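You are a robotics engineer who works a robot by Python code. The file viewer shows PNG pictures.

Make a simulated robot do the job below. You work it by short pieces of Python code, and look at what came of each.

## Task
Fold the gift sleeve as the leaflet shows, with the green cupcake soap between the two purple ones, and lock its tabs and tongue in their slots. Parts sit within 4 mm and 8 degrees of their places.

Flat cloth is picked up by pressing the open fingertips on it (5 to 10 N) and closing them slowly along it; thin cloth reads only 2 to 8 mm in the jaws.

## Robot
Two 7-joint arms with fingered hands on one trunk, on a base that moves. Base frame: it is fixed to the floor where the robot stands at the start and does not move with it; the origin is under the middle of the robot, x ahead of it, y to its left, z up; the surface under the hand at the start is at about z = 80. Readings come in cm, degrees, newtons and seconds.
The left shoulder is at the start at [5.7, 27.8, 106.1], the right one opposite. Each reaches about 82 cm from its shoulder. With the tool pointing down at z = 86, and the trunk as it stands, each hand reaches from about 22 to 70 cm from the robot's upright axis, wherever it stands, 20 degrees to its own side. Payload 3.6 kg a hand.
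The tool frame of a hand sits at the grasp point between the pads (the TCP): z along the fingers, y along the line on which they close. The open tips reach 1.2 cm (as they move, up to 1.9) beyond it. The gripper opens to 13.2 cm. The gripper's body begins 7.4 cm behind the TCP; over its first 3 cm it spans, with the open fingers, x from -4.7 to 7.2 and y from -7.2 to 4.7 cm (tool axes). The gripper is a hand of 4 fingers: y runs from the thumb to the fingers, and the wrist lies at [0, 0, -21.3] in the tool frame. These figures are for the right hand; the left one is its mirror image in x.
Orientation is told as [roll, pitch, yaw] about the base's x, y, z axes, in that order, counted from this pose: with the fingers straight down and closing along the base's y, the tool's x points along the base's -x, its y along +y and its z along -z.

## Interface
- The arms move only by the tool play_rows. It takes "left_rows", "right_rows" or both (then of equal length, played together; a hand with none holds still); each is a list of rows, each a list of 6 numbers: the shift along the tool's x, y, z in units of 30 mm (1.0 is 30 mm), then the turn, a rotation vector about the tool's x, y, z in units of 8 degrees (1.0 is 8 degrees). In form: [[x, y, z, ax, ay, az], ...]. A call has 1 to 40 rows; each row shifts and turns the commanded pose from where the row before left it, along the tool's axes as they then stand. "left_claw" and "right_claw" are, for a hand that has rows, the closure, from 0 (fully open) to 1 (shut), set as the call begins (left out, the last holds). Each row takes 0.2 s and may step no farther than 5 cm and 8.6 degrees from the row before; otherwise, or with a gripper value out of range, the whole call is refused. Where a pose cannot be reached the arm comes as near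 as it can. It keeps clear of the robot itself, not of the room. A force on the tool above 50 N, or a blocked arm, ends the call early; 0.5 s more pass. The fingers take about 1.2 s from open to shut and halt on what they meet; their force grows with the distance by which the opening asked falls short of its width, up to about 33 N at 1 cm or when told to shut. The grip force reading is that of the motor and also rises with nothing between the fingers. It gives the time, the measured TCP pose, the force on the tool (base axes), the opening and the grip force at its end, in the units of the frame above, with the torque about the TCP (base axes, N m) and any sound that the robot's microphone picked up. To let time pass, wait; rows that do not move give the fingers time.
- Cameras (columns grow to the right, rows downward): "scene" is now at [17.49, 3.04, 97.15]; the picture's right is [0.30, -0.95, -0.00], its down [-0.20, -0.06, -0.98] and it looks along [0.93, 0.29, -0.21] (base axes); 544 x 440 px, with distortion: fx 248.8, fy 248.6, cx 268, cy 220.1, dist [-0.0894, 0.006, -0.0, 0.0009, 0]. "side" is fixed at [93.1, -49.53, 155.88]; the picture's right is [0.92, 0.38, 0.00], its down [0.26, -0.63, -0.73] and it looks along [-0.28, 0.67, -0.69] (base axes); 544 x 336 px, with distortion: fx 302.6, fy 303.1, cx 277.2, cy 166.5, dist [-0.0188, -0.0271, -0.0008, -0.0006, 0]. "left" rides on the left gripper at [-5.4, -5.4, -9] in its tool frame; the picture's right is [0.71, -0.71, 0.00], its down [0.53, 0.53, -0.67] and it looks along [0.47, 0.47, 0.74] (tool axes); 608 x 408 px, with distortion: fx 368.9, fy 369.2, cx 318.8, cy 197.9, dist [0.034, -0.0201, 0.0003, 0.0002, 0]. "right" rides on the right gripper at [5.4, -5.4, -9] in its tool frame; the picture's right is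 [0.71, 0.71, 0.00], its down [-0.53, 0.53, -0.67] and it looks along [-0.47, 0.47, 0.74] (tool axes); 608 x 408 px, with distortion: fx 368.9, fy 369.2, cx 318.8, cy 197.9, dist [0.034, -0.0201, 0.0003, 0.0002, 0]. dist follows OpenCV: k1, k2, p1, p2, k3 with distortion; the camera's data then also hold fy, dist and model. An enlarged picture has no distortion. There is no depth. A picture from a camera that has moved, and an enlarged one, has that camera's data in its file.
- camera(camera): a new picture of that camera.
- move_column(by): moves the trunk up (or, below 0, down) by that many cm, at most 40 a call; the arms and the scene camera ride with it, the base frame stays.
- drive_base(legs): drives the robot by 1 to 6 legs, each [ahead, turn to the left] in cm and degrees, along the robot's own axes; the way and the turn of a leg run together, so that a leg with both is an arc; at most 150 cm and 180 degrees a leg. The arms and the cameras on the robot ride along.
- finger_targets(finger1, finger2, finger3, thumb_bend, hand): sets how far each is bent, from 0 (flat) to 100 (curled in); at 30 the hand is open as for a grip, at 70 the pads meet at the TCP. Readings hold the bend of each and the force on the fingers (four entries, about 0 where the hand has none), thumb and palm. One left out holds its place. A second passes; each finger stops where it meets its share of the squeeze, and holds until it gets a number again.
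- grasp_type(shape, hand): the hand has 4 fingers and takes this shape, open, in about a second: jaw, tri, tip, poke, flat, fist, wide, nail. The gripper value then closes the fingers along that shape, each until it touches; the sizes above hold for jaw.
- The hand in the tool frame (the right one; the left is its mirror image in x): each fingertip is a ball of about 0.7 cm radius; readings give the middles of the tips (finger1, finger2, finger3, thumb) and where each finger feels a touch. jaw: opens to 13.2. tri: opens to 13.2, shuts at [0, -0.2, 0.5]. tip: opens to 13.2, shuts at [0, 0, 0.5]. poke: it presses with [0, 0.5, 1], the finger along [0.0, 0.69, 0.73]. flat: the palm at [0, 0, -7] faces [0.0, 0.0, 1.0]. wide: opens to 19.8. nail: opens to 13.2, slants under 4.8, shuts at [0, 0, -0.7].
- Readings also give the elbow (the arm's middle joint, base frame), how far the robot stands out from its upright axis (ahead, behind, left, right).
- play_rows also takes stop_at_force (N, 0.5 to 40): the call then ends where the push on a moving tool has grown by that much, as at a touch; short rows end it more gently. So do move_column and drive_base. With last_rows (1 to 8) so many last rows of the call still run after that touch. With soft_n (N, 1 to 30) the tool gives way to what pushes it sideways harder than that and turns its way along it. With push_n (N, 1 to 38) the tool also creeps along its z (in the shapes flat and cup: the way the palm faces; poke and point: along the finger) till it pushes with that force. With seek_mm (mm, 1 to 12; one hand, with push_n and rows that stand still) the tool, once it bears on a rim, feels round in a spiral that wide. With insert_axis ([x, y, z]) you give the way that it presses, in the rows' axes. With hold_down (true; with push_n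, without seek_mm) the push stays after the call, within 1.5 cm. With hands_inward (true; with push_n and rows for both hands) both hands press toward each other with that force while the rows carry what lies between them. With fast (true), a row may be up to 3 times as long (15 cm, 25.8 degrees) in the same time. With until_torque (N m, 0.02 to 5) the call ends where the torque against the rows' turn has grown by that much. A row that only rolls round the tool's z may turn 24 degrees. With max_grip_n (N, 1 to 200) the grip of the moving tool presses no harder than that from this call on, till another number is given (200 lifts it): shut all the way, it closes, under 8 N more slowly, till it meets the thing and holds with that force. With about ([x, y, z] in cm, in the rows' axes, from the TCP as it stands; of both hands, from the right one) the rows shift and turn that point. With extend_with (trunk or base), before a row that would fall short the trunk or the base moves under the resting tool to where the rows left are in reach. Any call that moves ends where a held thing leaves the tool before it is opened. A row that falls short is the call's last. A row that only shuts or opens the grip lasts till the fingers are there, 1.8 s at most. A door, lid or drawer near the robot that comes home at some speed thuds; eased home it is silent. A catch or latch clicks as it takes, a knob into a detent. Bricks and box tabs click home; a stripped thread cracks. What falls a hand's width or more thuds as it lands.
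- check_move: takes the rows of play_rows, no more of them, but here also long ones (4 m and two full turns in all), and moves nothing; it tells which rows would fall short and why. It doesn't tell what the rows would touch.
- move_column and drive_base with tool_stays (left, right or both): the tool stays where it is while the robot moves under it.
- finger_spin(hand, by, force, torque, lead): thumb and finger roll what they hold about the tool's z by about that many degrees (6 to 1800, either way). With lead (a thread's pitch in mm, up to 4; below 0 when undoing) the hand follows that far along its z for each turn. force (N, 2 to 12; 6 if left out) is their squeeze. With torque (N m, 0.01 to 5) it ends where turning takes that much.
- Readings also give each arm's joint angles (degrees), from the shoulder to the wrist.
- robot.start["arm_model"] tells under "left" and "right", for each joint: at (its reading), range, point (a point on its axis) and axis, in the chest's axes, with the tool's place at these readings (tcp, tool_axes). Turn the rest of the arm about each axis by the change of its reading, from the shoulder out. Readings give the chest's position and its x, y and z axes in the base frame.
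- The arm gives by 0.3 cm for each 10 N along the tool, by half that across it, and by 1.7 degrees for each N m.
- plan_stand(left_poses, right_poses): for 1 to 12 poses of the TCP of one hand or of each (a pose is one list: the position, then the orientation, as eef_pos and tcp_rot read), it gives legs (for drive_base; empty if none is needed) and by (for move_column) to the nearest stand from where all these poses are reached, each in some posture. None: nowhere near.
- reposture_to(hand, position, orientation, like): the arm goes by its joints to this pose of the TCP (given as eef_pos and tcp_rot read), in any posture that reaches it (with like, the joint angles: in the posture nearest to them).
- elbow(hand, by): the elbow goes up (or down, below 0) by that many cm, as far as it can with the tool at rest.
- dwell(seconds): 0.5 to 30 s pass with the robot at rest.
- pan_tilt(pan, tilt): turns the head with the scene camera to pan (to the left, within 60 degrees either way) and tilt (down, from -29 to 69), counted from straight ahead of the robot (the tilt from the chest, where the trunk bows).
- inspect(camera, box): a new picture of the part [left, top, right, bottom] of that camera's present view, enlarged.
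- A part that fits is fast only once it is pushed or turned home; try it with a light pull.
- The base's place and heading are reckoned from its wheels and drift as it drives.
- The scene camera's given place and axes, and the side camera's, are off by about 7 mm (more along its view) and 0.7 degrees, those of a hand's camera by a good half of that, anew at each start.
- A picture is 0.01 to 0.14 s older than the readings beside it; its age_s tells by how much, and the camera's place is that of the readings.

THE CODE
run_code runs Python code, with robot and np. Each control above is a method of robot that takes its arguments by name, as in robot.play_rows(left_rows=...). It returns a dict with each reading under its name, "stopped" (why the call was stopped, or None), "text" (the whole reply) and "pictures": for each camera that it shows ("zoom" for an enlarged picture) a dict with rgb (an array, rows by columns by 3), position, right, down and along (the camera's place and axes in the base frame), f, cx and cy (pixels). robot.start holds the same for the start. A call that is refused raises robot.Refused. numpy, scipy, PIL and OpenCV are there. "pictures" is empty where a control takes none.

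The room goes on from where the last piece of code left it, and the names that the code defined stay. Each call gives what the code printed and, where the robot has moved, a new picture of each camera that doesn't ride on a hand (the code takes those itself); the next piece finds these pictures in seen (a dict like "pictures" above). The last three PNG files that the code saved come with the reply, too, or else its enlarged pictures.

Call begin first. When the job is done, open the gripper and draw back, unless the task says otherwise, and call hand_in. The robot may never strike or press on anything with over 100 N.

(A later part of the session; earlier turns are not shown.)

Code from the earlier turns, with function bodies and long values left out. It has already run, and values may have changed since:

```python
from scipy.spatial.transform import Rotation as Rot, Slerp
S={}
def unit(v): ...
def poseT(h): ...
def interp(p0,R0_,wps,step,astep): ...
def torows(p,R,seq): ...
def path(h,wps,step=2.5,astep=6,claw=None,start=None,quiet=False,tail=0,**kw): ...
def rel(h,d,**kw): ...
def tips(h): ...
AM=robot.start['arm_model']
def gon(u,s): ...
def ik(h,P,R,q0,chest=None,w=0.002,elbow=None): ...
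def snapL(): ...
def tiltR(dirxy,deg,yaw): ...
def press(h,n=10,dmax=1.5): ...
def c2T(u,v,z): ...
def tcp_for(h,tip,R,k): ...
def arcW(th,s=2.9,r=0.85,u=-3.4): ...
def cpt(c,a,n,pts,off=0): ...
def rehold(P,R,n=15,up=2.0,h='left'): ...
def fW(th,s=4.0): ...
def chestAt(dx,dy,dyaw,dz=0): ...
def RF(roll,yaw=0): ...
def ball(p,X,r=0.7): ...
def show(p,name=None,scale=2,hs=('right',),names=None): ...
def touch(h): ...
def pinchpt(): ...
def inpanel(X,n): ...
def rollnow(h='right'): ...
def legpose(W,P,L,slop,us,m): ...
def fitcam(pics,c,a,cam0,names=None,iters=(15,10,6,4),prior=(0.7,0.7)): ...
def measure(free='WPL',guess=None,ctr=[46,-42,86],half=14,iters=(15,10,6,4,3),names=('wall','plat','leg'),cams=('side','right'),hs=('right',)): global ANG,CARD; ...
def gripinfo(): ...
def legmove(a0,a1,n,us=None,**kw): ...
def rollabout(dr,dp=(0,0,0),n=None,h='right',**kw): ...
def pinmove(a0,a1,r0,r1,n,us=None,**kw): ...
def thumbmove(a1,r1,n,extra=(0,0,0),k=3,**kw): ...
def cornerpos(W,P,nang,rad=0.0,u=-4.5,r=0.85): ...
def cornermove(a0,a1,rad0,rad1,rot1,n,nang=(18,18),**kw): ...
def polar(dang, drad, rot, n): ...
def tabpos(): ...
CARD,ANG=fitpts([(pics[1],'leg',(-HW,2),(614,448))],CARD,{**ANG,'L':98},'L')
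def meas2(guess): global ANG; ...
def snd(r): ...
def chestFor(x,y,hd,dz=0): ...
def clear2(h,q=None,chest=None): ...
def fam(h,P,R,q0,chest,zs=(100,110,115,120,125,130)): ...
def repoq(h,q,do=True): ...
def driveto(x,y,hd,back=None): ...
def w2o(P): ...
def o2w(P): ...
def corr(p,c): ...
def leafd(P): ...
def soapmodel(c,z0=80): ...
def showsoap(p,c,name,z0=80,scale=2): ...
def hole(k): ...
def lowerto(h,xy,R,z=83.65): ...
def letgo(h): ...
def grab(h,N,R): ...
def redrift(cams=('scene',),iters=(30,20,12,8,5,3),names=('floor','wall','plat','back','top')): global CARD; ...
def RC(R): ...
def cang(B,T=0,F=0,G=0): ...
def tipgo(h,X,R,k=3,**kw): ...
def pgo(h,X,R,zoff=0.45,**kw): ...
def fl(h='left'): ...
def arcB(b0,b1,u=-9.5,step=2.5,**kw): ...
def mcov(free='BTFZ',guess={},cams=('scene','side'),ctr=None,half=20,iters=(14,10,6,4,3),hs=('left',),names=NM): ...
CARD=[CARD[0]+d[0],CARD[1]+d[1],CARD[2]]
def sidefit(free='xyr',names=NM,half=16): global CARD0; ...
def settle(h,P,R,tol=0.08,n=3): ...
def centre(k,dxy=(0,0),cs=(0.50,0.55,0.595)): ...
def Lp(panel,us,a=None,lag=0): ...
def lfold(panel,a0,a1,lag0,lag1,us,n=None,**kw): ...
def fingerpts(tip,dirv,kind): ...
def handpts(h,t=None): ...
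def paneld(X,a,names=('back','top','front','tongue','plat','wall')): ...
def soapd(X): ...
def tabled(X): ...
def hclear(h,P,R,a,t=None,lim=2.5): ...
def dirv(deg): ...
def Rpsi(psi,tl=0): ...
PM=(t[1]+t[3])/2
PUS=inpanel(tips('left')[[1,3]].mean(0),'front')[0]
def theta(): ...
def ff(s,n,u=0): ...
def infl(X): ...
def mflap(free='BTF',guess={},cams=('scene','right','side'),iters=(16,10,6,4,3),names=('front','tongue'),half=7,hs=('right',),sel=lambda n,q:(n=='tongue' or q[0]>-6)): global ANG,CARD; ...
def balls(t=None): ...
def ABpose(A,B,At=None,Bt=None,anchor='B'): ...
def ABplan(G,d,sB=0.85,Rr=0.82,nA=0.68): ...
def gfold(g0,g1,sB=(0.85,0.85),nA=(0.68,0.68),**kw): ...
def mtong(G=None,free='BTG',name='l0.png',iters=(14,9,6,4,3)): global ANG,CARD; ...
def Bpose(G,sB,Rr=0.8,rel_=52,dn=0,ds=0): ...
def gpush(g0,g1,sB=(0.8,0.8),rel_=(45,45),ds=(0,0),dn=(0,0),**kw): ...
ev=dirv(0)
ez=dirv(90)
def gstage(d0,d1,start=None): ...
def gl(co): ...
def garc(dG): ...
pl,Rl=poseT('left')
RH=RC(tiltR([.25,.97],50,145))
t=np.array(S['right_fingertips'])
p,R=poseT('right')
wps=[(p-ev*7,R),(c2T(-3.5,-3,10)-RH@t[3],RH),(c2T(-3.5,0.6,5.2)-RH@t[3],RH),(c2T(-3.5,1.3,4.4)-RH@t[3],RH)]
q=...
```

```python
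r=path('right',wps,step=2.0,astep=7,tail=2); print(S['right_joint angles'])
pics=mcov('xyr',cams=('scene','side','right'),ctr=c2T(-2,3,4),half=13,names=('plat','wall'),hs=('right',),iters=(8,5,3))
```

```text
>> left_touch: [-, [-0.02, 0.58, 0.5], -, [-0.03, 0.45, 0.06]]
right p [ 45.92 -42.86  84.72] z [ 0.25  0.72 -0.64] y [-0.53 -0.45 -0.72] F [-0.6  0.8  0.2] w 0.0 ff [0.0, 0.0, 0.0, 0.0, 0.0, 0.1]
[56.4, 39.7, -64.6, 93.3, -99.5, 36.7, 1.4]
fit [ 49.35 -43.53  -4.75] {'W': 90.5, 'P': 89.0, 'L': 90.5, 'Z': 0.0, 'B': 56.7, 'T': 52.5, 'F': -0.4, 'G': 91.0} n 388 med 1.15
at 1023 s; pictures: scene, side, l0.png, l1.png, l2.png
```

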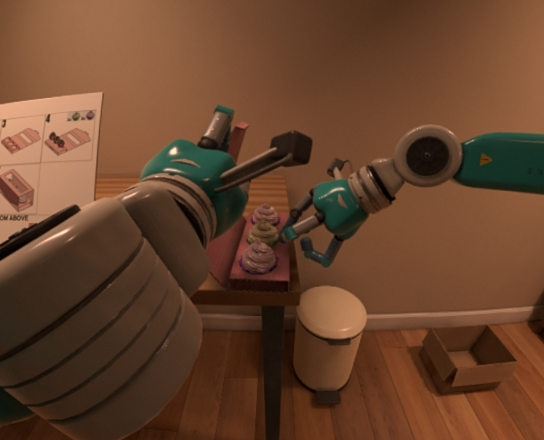

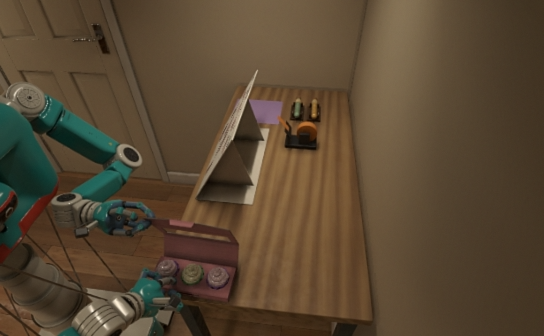

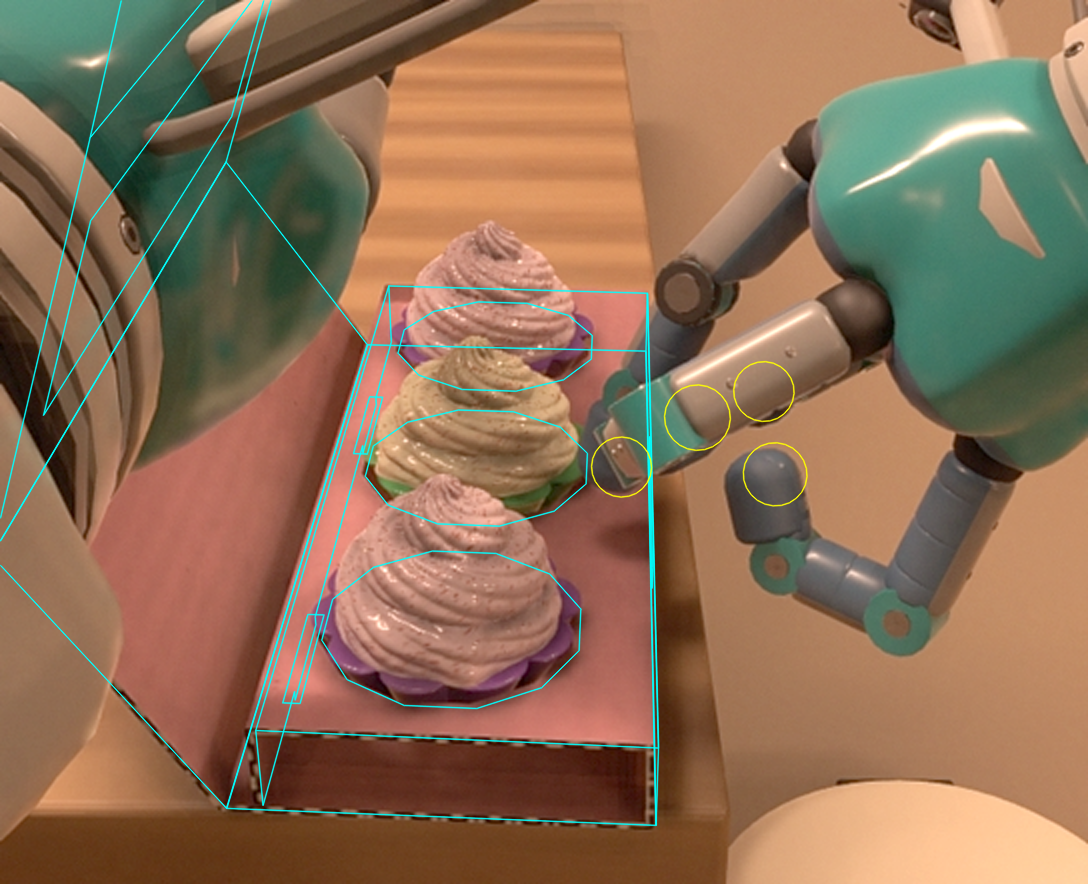

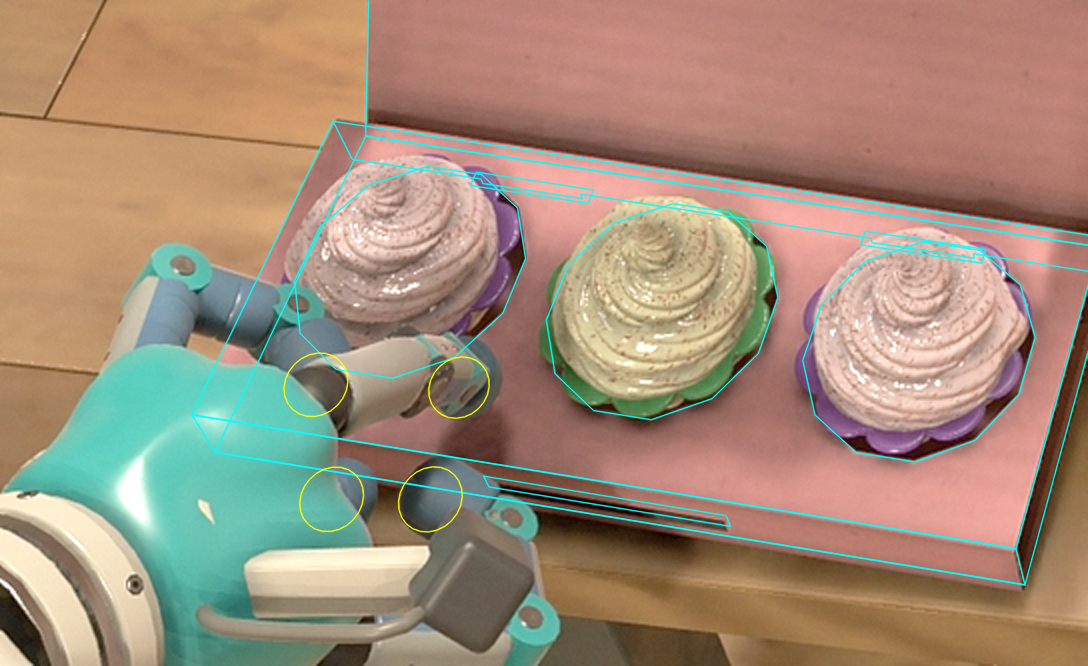

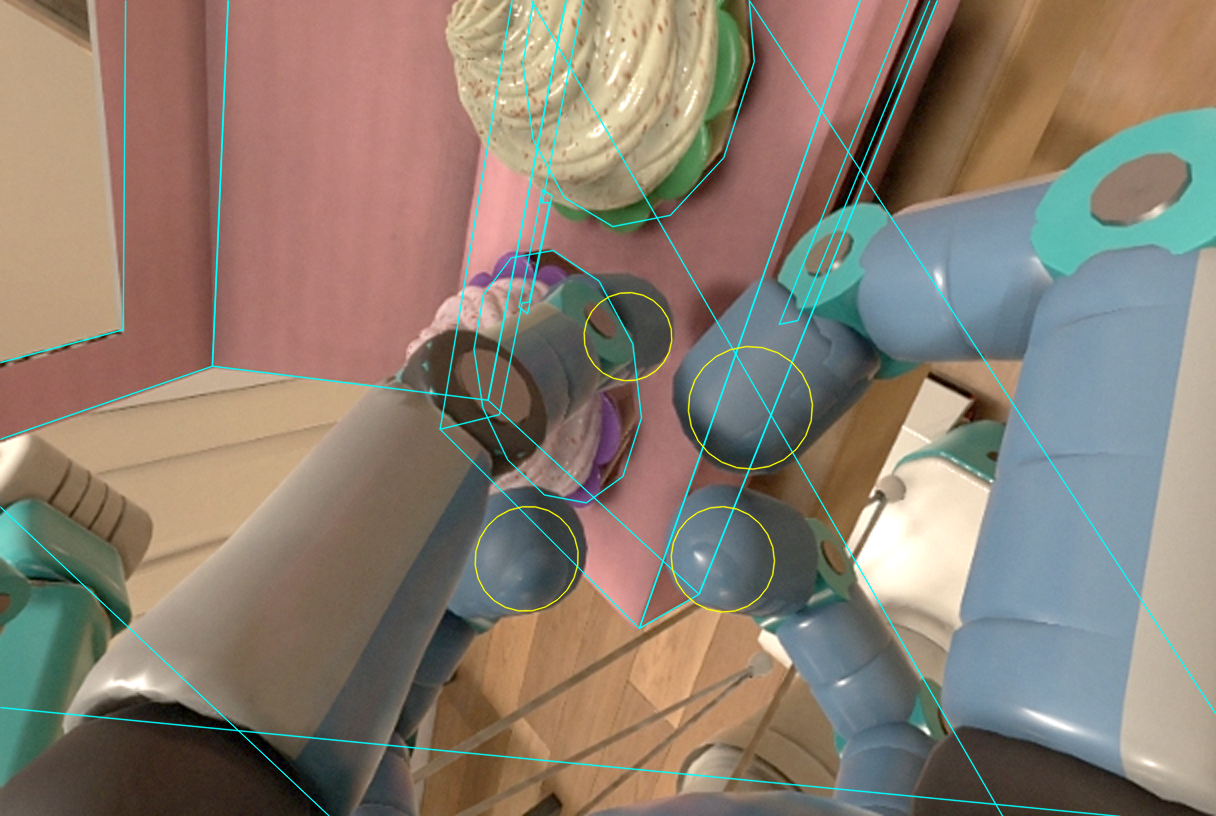

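```python
tipgo('right',c2T(-3.5,1.4,3.3),RH,step=0.5,tail=2,stop_at_force=4)
r=press('right',13,dmax=0.8); print(inpanel(tips('right')[3],'floor').round(2))
pics=mcov('BT',cams=('scene','side'),ctr=c2T(-2,9,12),half=14,names=('back','top','front'),iters=(8,5,3))
pl,Rl=poseT('left'); print('pinch',inpanel(pl+Rl@PM,'front').round(2))
def hh(PL,RL,PR=None,RR=None):
    if PR is None: PR,RR=poseT('right')
    best=(99,)
    for n,(Q,r) in handpts('left').items():
        for m,(Q2,r2) in handpts('right').items():
            d=np.linalg.norm((PL+Q@RL.T)[:,None]-(PR+Q2@RR.T)[None],axis=2).min()-r-r2
            if d<best[0]: best=(round(float(d),1),n,m)
    return best
q=S['left_joint angles']
for B,T,lag in((56,53,0),(50,70,0),(45,85,-4),(45,100,-8),(45,108,-8)):
    a=cang(B,T,0,91); X,R=Lp('front',PUS[:2],a,lag); P=X-R@PM; q,e=ik('left',P,R,q)
    print(B,T,q.round(),round(e,2),hh(P,R),clear2('left',q),{k:v for k,v in hclear('left',P,R,a).items() if 'card' not in k})
```

```text
>> left_touch: [-, [-0.01, 0.63, 0.46], -, [-0.01, 0.3, -0.02]]
right p [ 45.99 -42.3   83.91] z [ 0.25  0.72 -0.64] y [-0.53 -0.45 -0.72] F [ 0.14 -0.25  0.5 ] w 0.0 ff [0.0, 0.0, 0.0, 0.0, 0.0, 0.0]
  >> left_touch: [-, [0.02, 0.58, 0.51], -, [-0.02, 0.38, 0.1]]
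  >> right_touch: [-, -, -, [0.38, -0.07, 1.35]]
right p [ 45.89 -42.16  83.21] z [ 0.26  0.73 -0.63] y [-0.52 -0.44 -0.73] F [-0.72 -3.85 13.7 ] w 0.0 ff [0.0, 0.0, 0.0, 0.0, 12.8, 0.0]
[ 46.13 -41.68  82.9 ]
[[-3.36  1.57  2.8 ]]
fit [ 49.35 -43.53  -4.75] {'W': 90.5, 'P': 89.0, 'L': 90.5, 'Z': 0.0, 'B': 59.8, 'T': 49.8, 'F': -0.4, 'G': 91.0} n 333 med 1.01
pinch [[-9.32  2.79  0.01]]
56 53 [ 32.  21. -65. 124. 131.  85. -41.] 0.0 (9.2, 'th', 'f3') {'upper': 21.0, 'fore': 22.5, 'hand': 20.7, 'cam': 33.7, 'walls': 54.7} {}
50 70 [ 34.  20. -68. 121. 130.  87. -48.] 0.0 (6.9, 'th', 'f3') {'upper': 20.4, 'fore': 21.9, 'hand': 21.6, 'cam': 34.5, 'walls': 54.8} {}
45 85 [ 35.  18. -71. 117. 129.  88. -50.] 0.0 (4.9, 'th', 'f3') {'upper': 20.1, 'fore': 21.6, 'hand': 22.3, 'cam': 35.1, 'walls': 54.9} {}
45 100 [ 37.  15. -75. 110. 128.  89. -56.] 0.0 (2.3, 'th', 'f3') {'upper': 19.7, 'fore': 21.2, 'hand': 23.7, 'cam': 36.1, 'walls': 55.1} {}
45 108 [ 38.  14. -77. 107. 128.  89. -61.] 0.0 (1.0, 'th', 'f3') {'upper': 19.4, 'fore': 20.9, 'hand': 24.2, 'cam': 36.1, 'walls': 55.1} {}
at 1028 s; pictures: scene, side, l0.png, l1.png
```

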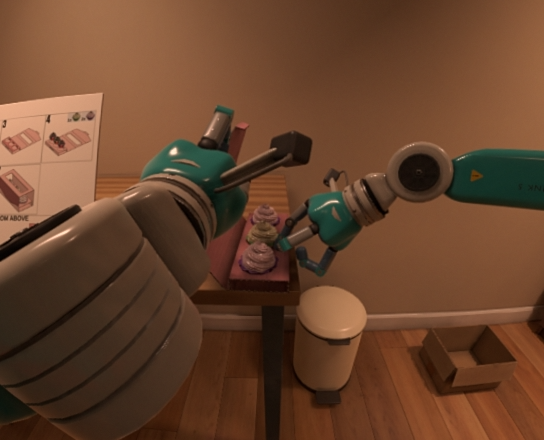

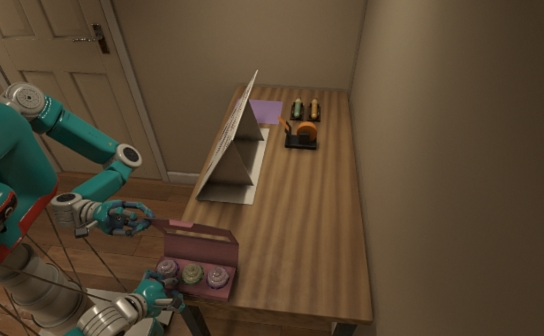

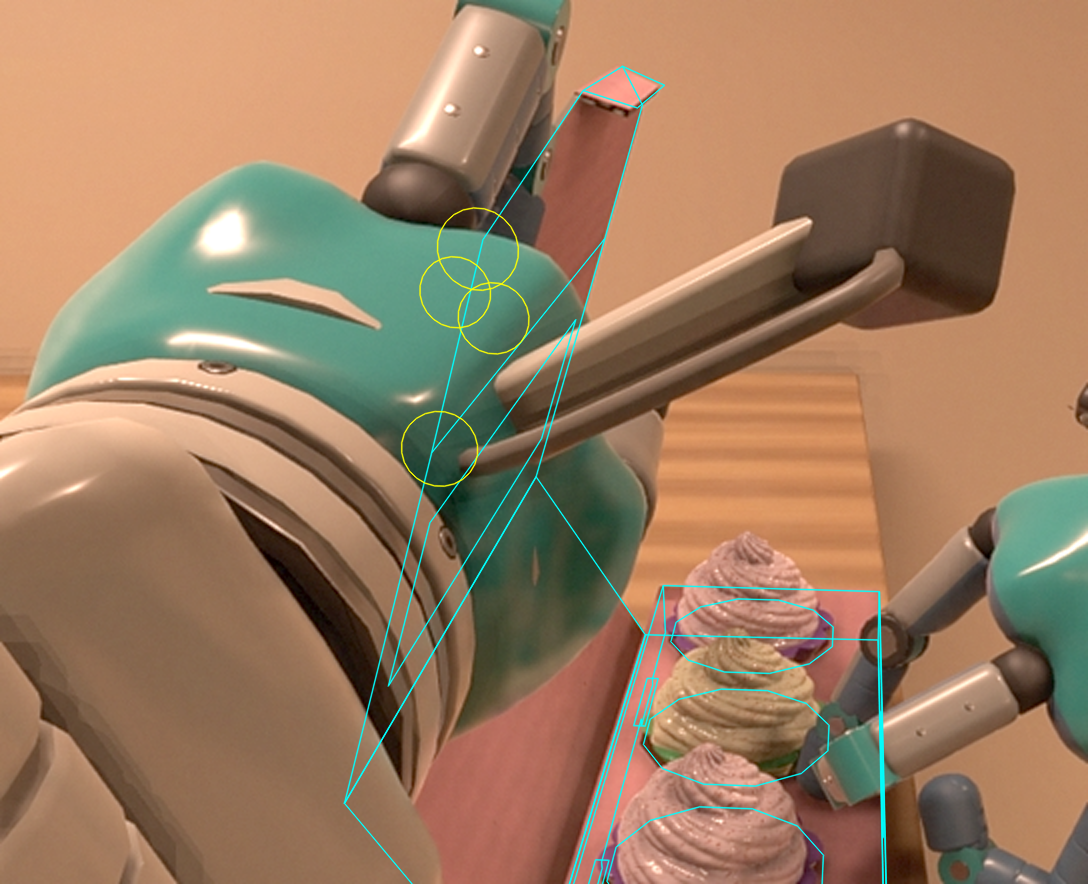

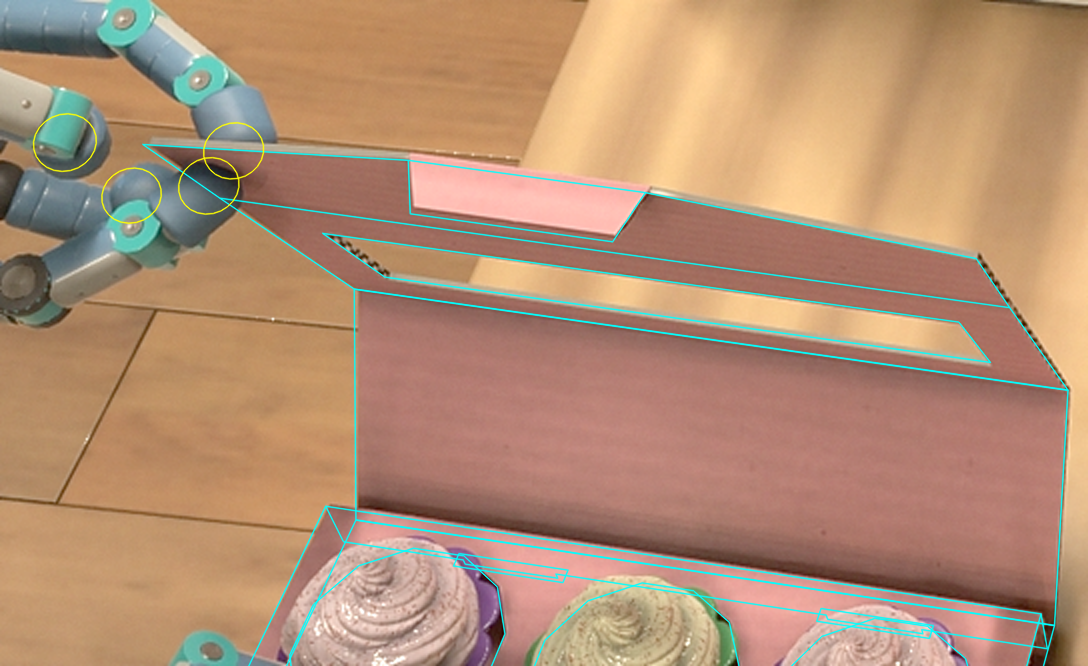

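```python
PUS=np.array([-9.35,2.85,0])
r=lfold('front',dict(B=59,T=50.5),dict(B=46,T=80),0,-3,PUS[:2],stop_at_force=8)
r=lfold('front',dict(B=46,T=80),dict(B=45,T=95),-3,-7,PUS[:2],stop_at_force=8)
pics=mcov('BTF',cams=('scene','side'),ctr=c2T(-2,6,8),half=14,names=('back','top','front'),iters=(14,8,5,3),hs=('left','right'))
pl,Rl=poseT('left'); print('pinch',inpanel(pl+Rl@PM,'front').round(2),hh(pl,Rl))
```

```text
None FL [ 1.81 -0.47  1.08] tq [ 0.05 -0.02  0.03] [0.0, 13.7, 0.0, 0.0, 13.2, 0.0] FR [ 0.53 -2.38 12.05] [] [34.2, 18.6, -69.6, 118.8, 128.7, 87.0, -48.8]
None FL [-0.14 -0.19  1.01] tq [ 0.03 -0.06  0.  ] [0.0, 14.3, 0.0, 0.0, 13.7, 0.0] FR [ 0.57 -1.71 12.48] [] [36.4, 16.1, -73.5, 113.2, 128.1, 88.8, -54.6]
fit [ 49.35 -43.53  -4.75] {'W': 90.5, 'P': 89.0, 'L': 90.5, 'Z': 0.0, 'B': 44.6, 'T': 93.7, 'F': 1.3, 'G': 91.0} n 291 med 0.32
pinch [[-9.27  2.95  0.19]] (3.1, 'th', 'f3')
at 1034 s; pictures: scene, side, l0.png, l1.png
```

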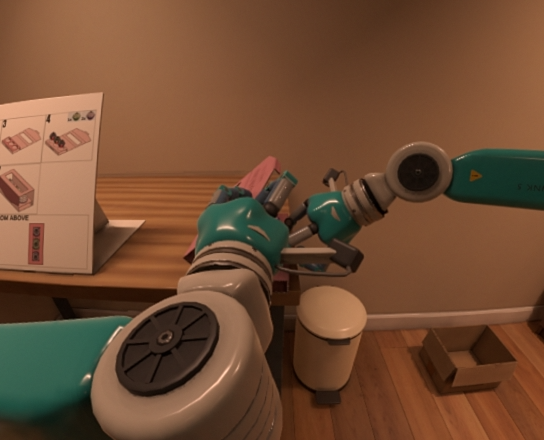

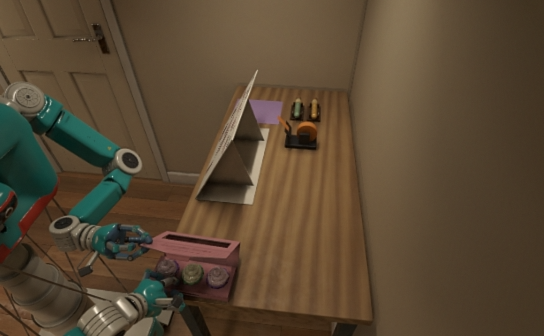

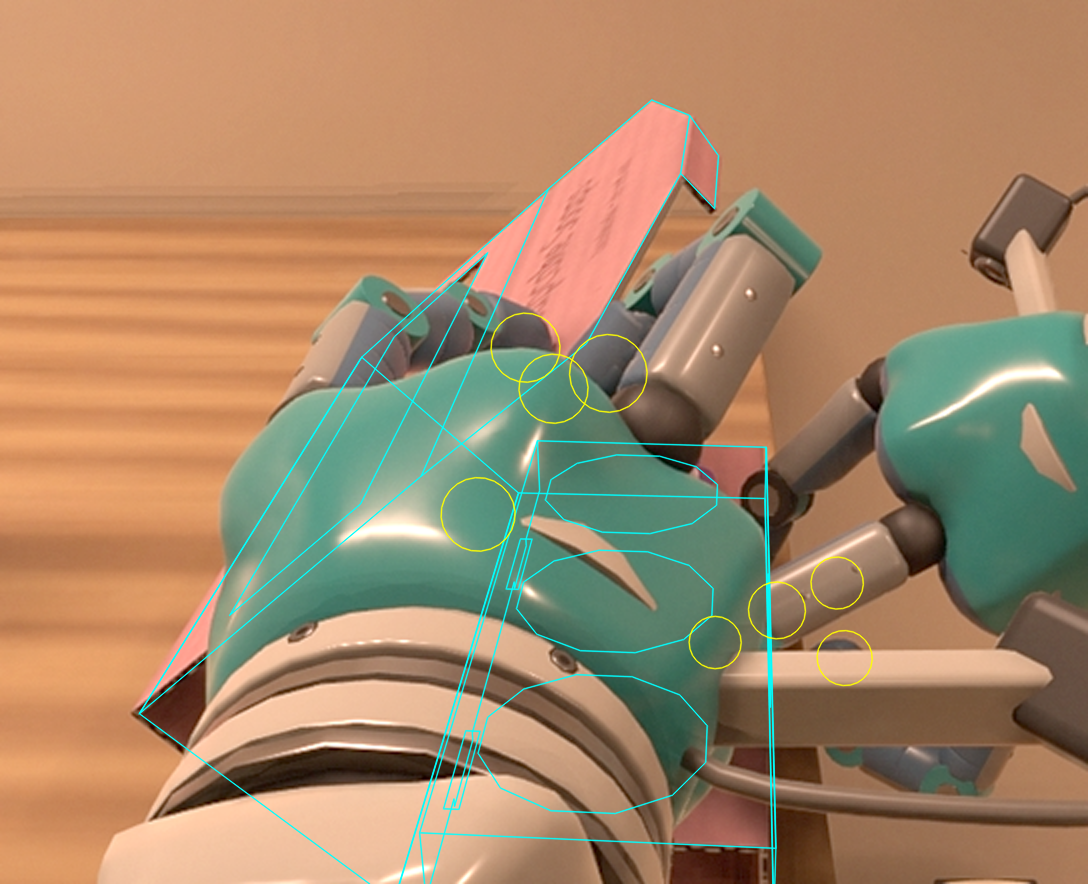

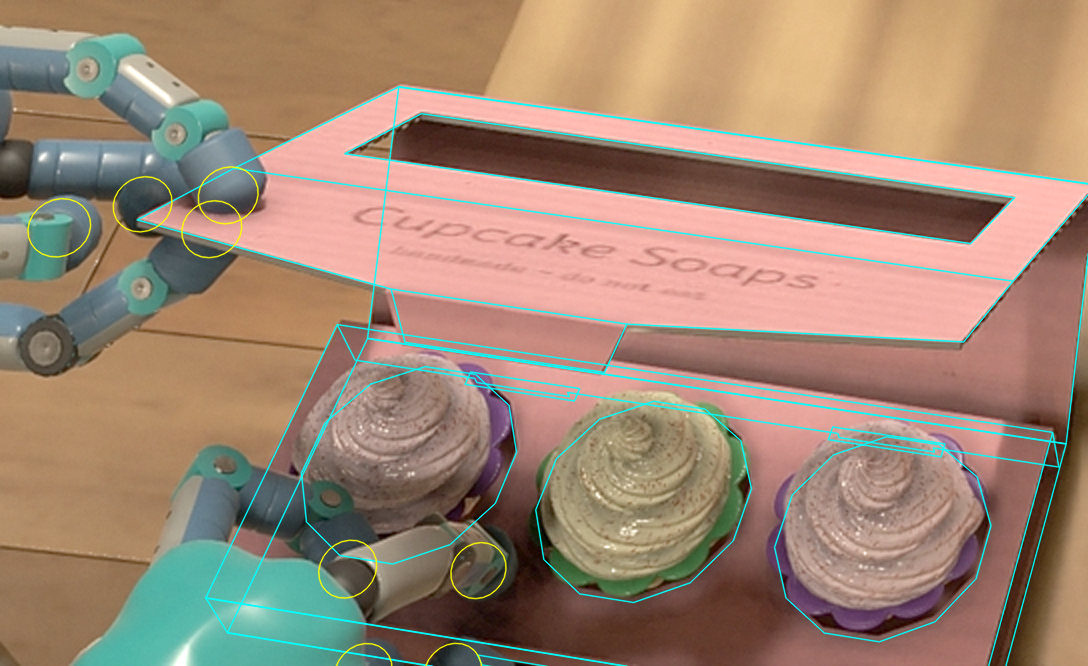

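```python
ANG.update(B=45,T=95,F=0)
r=lfold('front',dict(B=45,T=95),dict(B=44,T=108),-7,-9,PUS[:2],stop_at_force=4)
pics=mcov('BTF',cams=('scene','side'),ctr=c2T(-2,6,8),half=14,names=('back','top','front'),iters=(14,8,5,3),hs=('left','right'))
pl,Rl=poseT('left'); print('pinch',inpanel(pl+Rl@PM,'front').round(2),hh(pl,Rl),S['right_finger forces'])
```

```text
None FL [ 0.39 -0.63  1.02] tq [ 0.   -0.03 -0.01] [0.1, 14.7, 0.0, 0.1, 13.9, 0.0] FR [ 0.28 -1.38 13.05] [] [37.2, 14.3, -76.8, 107.7, 127.1, 89.1, -60.0]
fit [ 49.35 -43.53  -4.75] {'W': 90.5, 'P': 89.0, 'L': 90.5, 'Z': 0.0, 'B': 43.0, 'T': 107.8, 'F': 1.8, 'G': 91.0} n 349 med 0.27
pinch [[-9.33  2.87  0.14]] (1.1, 'th', 'f3') [0.0, 0.0, 0.0, 0.0, 12.8, 0.1]
at 1036 s; pictures: scene, side, l0.png, l1.png
```

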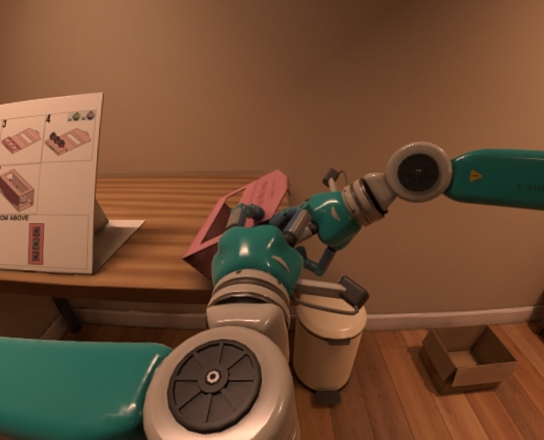

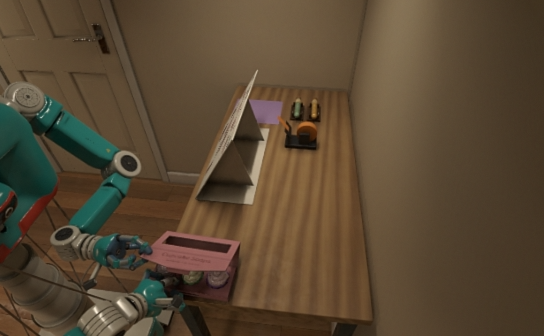

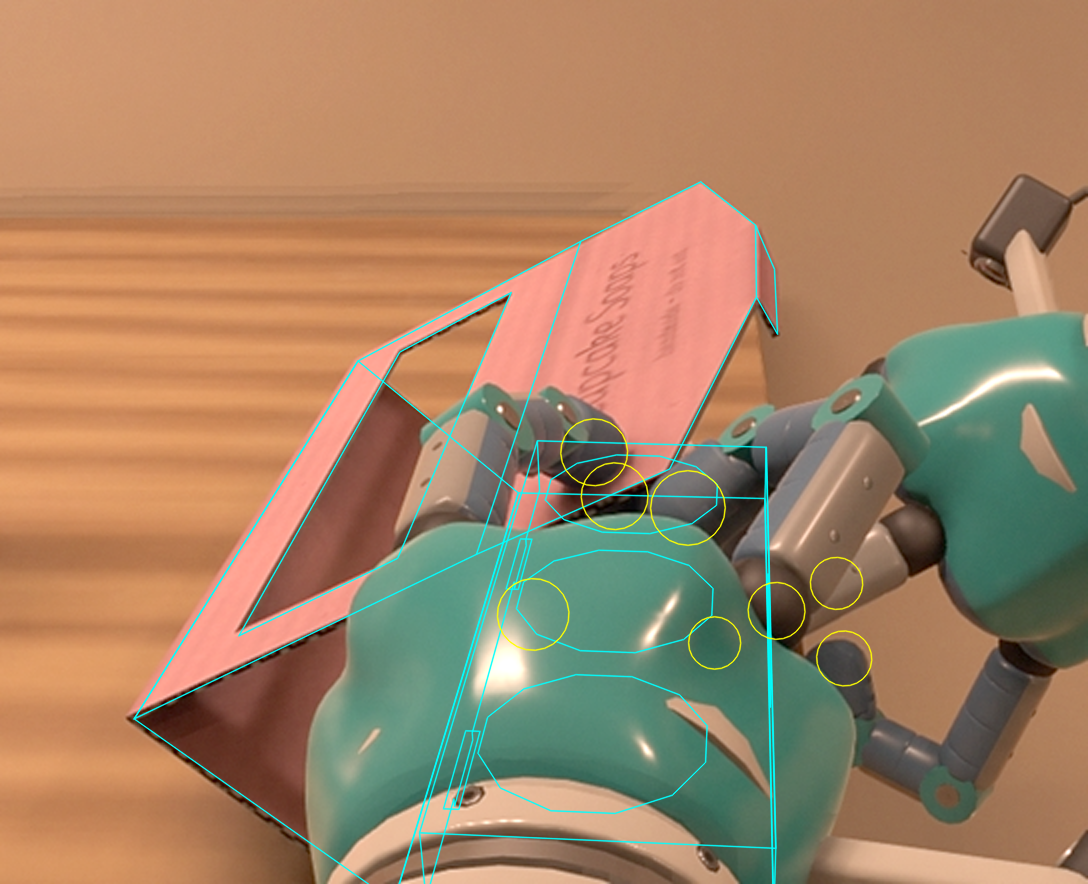

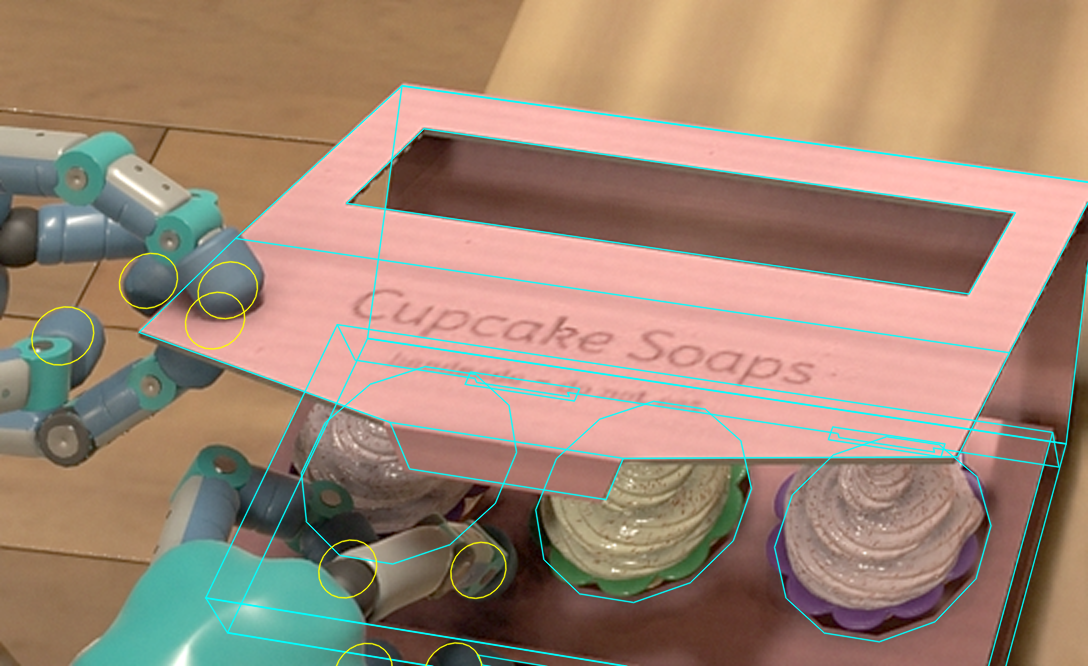

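```python
ANG.update(B=44,T=108,F=0)
r=lfold('front',dict(B=44,T=108),dict(B=50,T=78),-9,0,PUS[:2],stop_at_force=6)
r=lfold('front',dict(B=50,T=78),dict(B=65,T=71),0,0,PUS[:2],stop_at_force=6)
print(AM['left']['range'])
q=np.array(S['left_joint angles'])+[0,0,0,0,0,0,180]
def Lq(a,lag,us,flip=180):
    X,R=Lp('front',us,a,lag-flip); return X-R@PM,R
for B,T,F,lag in((66,72,0,0),(55,60,0,0),(55,60,30,32),(55,60,70,28),(55,60,100,28),(55,60,128,28),(62,70,90,0),(75,75,70,-10),(85,85,70,-15),(90,90,78,-8),(90,90,90,0)):
    a=cang(B,T,F,91); P,R=Lq(a,lag,(-9.6,2.3)); q,e=ik('left',P,R,q)
    print(B,T,F,q.round(),round(e,2),hh(P,R),min(clear2('left',q).values()),{k:v for k,v in hclear('left',P,R,a,lim=1.5).items() if k not in('th/card','thtip/card','f2/card','f2tip/card')},'Rcard',min(v for k,v in hclear('right',*poseT('right'),a,lim=9).items() if k in('body/card','cam/card','wrist/card')))
```

```text
None FL [ 0.4  -0.02  0.47] tq [ 0.01 -0.01  0.04] [0.0, 13.5, 0.0, 0.0, 13.6, 0.1] FR [ 0.32 -0.86 12.82] [] [35.8, 17.7, -70.8, 117.7, 129.1, 88.6, -53.8]
None FL [-0.39  0.78 -0.38] tq [-0.01 -0.02  0.04] [0.1, 13.8, 0.1, 0.0, 13.8, 0.1] FR [ 0.42 -0.94 12.84] [] [39.0, 13.1, -73.2, 113.0, 129.5, 91.2, -59.7]
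[[-66.0, 170.0], [-23.0, 147.0], [-147.0, 147.0], [2.0, 144.0], [-164.0, 164.0], [-115.0, 115.0], [-172.0, 172.0]]
66 72 0 [ 39.  15. -74. 114. 130.  92. 118.] 0.0 (4.1, 'f2', 'f3') 18.9 {'f1/card': 0.4, 'f1tip/card': 1.1, 'f3/card': 1.0, 'f3tip/card': 1.1} Rcard 4.6
55 60 0 [ 33.  21. -67. 124. 130.  86. 135.] 0.0 (7.8, 'f2', 'f3') 18.7 {'f1/card': 0.4, 'f1tip/card': 1.1, 'f3/card': 1.0, 'f3tip/card': 1.1} Rcard 6.0
55 60 30 [ 48.  24. -80. 122. 138.  99.  86.] 0.0 (7.1, 'f2', 'f3') 17.7 {'f3/card': 1.3, 'f3tip/card': 1.2} Rcard 6.0
55 60 70 [ 57.  23. -89. 119. 143. 105.  60.] 0.0 (4.3, 'f3', 'f3') 16.9 {'f3/card': 1.2, 'f3tip/card': 1.2} Rcard 5.1
55 60 100 [ 64.  23. -97. 117. 148. 110.  39.] 0.0 (3.8, 'f3', 'f3') 16.7 {'f3/card': 1.2, 'f3tip/card': 1.2} Rcard 5.9
55 60 128 [  70.   22. -105.  117.  155.  113.   21.] 0.0 (5.4, 'th', 'f3') 16.9 {'f3/card': 1.2, 'f3tip/card': 1.2} Rcard 6.0
62 70 90 [ 59.  18. -93. 112. 145. 107.  56.] 0.0 (1.8, 'f3', 'f3') 16.5 {'f1/card': 1.0, 'f1tip/card': 1.1, 'f3/card': 1.0, 'f3tip/card': 1.1} Rcard 3.7
75 75 70 [ 55.  12. -91. 104. 142. 104.  66.] 0.0 (0.6, 'f2', 'f3') 16.6 {'f1/card': 0.9, 'f1tip/card': 1.1, 'f3/card': 1.1, 'f3tip/card': 1.2} Rcard 1.2
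85 85 70 [ 56.   7. -96.  95. 144. 104.  58.] 0.0 (-0.7, 'thtip', 'f3') 17.0 {'f1/card': 0.8, 'f1tip/card': 1.1, 'f3/card': 1.2, 'f3tip/card': 1.3} Rcard 2.3
90 90 78 [  60.    5. -102.   91.  149.  106.   41.] 0.0 (0.5, 'f2tip', 'f3') 17.3 {'f1/card': 0.9, 'f1tip/card': 1.1, 'f3/card': 1.1, 'f3tip/card': 1.2} Rcard 2.5
90 90 90 [  64.    4. -107.   92.  155.  108.   25.] 0.0 (0.1, 'f2tip', 'f3') 17.5 {'f1/card': 1.0, 'f1tip/card': 1.1, 'f3/card': 0.5, 'f3/table': 1.5, 'f3tip/card': 1.1} Rcard 2.5
at 1042 s; pictures: scene, side
```

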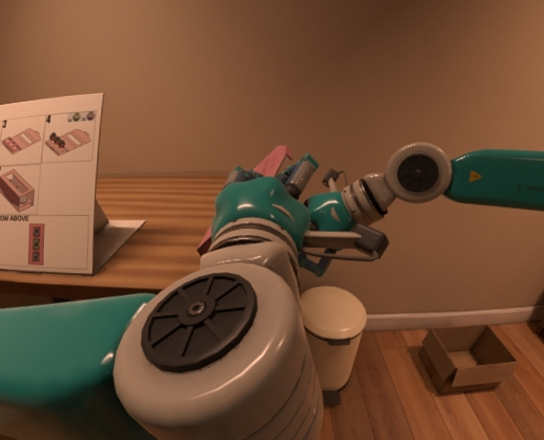

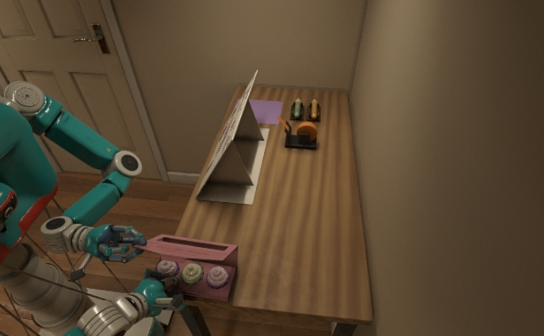

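```python
q=np.array(S['left_joint angles']); W=[]
for B,T,F,lag in((55,60,0,0),(55,60,10,25),(55,60,30,32),(55,60,50,30),(55,60,70,28),(55,60,100,28),(55,60,128,28),(62,70,90,0),(75,75,70,-10),(85,85,70,-15),(90,90,78,-8),(90,90,90,0)):
    a=cang(B,T,F,91); P,R=Lq(a,lag,PUS[:2],0); q,e=ik('left',P,R,q); W.append((P,R))
    print(B,T,F,q.round(),round(e,2),hh(P,R),min(clear2('left',q).values()),{k:v for k,v in hclear('left',P,R,a,lim=1.5).items() if k not in('th/card','thtip/card','f2/card','f2tip/card')})
p,R=poseT('left'); rows=torows(p,R,interp(p,R,W,6,20)); print(len(rows))
print(robot.check_move(left_rows=rows)['text'])
```

```text
55 60 0 [ 34.  19. -66. 122. 130.  86. -45.] 0.0 (7.9, 'th', 'f3') 20.5 {'f1/card': 1.3, 'f1tip/card': 0.9, 'f3/card': 0.2, 'f3tip/card': 0.9}
55 60 10 [ 42.  22. -74. 121. 134.  94. -73.] 0.0 (6.8, 'th', 'f3') 18.5 {'f1tip/card': 1.3, 'f3/card': 0.7, 'f3tip/card': 0.9}
55 60 30 [ 48.  23. -80. 120. 137.  99. -94.] 0.0 (6.7, 'th', 'f3') 17.6 {'f1tip/card': 1.4, 'f3/card': 1.0, 'f3tip/card': 1.0}
55 60 50 [  52.   23.  -84.  118.  140.  101. -107.] 0.0 (5.4, 'f1', 'f3') 17.2 {'f1tip/card': 1.3, 'f3/card': 0.9, 'f3tip/card': 1.0}
55 60 70 [  56.   23.  -89.  117.  142.  104. -119.] 0.0 (3.6, 'f1', 'f3') 16.9 {'f1tip/card': 1.3, 'f3/card': 0.8, 'f3tip/card': 0.9}
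55 60 100 [  63.   23.  -97.  116.  147.  108. -140.] 0.0 (3.7, 'f1', 'f3') 16.7 {'f1tip/card': 1.3, 'f3/card': 0.8, 'f3tip/card': 0.9}
55 60 128 [  69.   23. -105.  117.  153.  112. -159.] 0.0 (4.9, 'f2', 'f3') 16.9 {'f1tip/card': 1.3, 'f3/card': 0.8, 'f3tip/card': 0.9}
62 70 90 [  58.   18.  -94.  110.  143.  105. -123.] 0.0 (1.0, 'f1', 'f3') 16.6 {'f1/card': 1.3, 'f1tip/card': 0.9, 'f3/card': 0.4, 'f3tip/card': 0.9}
75 75 70 [  54.   11.  -92.  102.  141.  102. -113.] 0.0 (0.0, 'th', 'f3') 16.7 {'f1/card': 1.3, 'f1tip/card': 0.9, 'f3/card': 0.2, 'f3tip/card': 1.0}
85 85 70 [  55.    7.  -96.   93.  143.  102. -121.] 0.0 (-0.5, 'f2tip', 'f3') 17.1 {'f1/card': 1.3, 'f1tip/card': 0.9, 'f3/card': 0.2, 'f3tip/card': 1.1}
90 90 78 [  59.    6. -102.   90.  148.  104. -139.] 0.0 (0.8, 'f3', 'f3') 17.2 {'f1/card': 1.1, 'f1/table': 1.1, 'f1tip/card': 0.9, 'f3/card': 0.3, 'f3tip/card': 1.0}
90 90 90 [  63.    6. -107.   92.  153.  107. -154.] 0.0 (0.5, 'thtip', 'f3') 17.2 {'f1/card': 0.2, 'f1/table': 0.9, 'f1tip/card': 0.9, 'f3/card': 0.4, 'f3tip/card': 0.9}
20
every row is in reach
left fingertips at the last pose, as now bent (base frame): [[47.4, -30.0, 82.8], [50.8, -30.4, 84.7], [47.4, -30.0, 86.7], [50.2, -29.5, 84.7]]
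at 1042 s; pictures: scene, side
```

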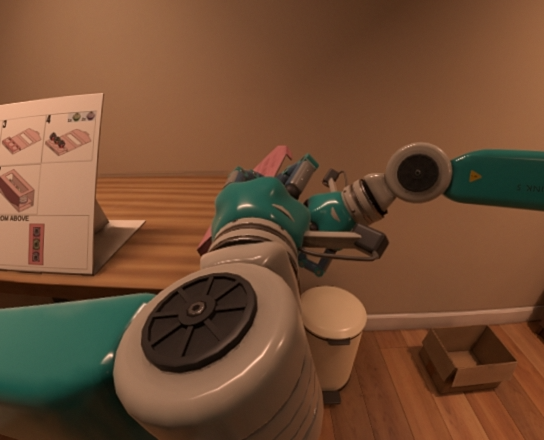

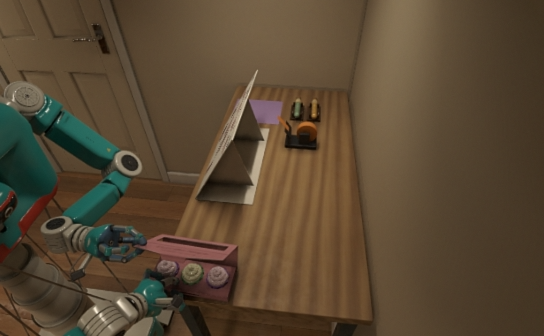

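```python
for F,lag in((0,0),(20,20),(50,34),(70,30),(90,26),(110,26),(130,26)):
    a=cang(46,72,F,91); P,R=Lq(a,lag,PUS[:2],0)
    tg=np.concatenate([cpt(CARD,a,'tongue',[(u,s) for u in(-2.9,0,2.9) for s in(0,1.25)]),cpt(CARD,a,'front',[(u,np.interp(abs(u),[2.95,10.62],[6.45,4.5])) for u in np.linspace(-10.6,10.6,15)])])
    print(F,hh(P,R),'soap',soapd(tg).min().round(1),{k:v for k,v in hclear('left',P,R,a,lim=1.0).items() if k not in('th/card','thtip/card','f2/card','f2tip/card')},{k:v for k,v in hclear('right',*poseT('right'),a,lim=4).items() if k in('body/card','cam/card','wrist/card','f1/card','f3/card')})
r=lfold('front',dict(B=65,T=71,F=0),dict(B=46,T=72,F=0),0,0,PUS[:2],stop_at_force=6)
r=lfold('front',dict(B=46,T=72,F=0),dict(B=46,T=72,F=35),0,26,PUS[:2],stop_at_force=6)
pics=mcov('BTF',cams=('scene','side'),ctr=c2T(-2,7,10),half=12,names=('back','top','front'),iters=(20,14,8,5,3),hs=('left',))
pl,Rl=poseT('left'); print('pinch',inpanel(pl+Rl@PM,'front').round(2),hh(pl,Rl),S['left_fingertips'])
```

```text
0 (7.0, 'th', 'f3') soap 12.4 {'f1tip/card': 0.9, 'f3/card': 0.2, 'f3tip/card': 0.9} {'f1/card': 1.5, 'f3/card': 2.4}
20 (6.0, 'th', 'f3') soap 10.9 {'f3/card': 0.6, 'f3tip/card': 0.9} {'f1/card': 1.5, 'f3/card': 2.4}
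50 (4.2, 'f1', 'f3') soap 7.7 {} {'f1/card': 1.5, 'f3/card': 2.4}
70 (3.0, 'f1', 'f3') soap 5.4 {'f3/card': 0.9, 'f3tip/card': 1.0} {'f1/card': 1.5, 'f3/card': 2.4}
90 (3.3, 'f1', 'f3') soap 3.4 {'f3/card': 0.8, 'f3tip/card': 0.9} {'f1/card': 1.5, 'f3/card': 2.4}
110 (5.0, 'f1', 'f3') soap 2.6 {'f3/card': 0.8, 'f3tip/card': 0.9} {'f1/card': 1.5, 'f3/card': 2.4}
130 (4.6, 'f2', 'f3') soap 2.9 {'f3/card': 0.8, 'f3tip/card': 0.9} {'f1/card': 1.5, 'f3/card': 2.4}
None FL [-1.93  0.04  0.24] tq [-0.02 -0.    0.07] [0.0, 14.1, 0.0, 0.1, 14.2, 0.0] FR [ 0.57 -1.08 12.82] [] [33.1, 20.6, -67.2, 122.0, 129.9, 85.8, -46.8]
None FL [-2.9  -0.79 -0.83] tq [-0.16 -0.04  0.04] [0.1, 20.9, 0.1, 0.1, 22.2, 0.1] FR [ 0.81 -0.45 12.11] [] [45.4, 23.1, -79.6, 118.9, 135.4, 96.5, -95.0]
fit [ 49.35 -43.53  -4.75] {'W': 90.5, 'P': 89.0, 'L': 90.5, 'Z': 0.0, 'B': 44.9, 'T': 74.3, 'F': 27.7, 'G': 91.0} n 245 med 1.52
pinch [[-9.27  2.83  0.06]] (6.3, 'f1', 'f3') [[-2.0, 0.07, -2.73], [-0.02, 1.07, 0.51], [1.86, -0.04, -2.78], [0.07, 0.04, 0.13]]
at 1048 s; pictures: scene, side, l0.png, l1.png
```

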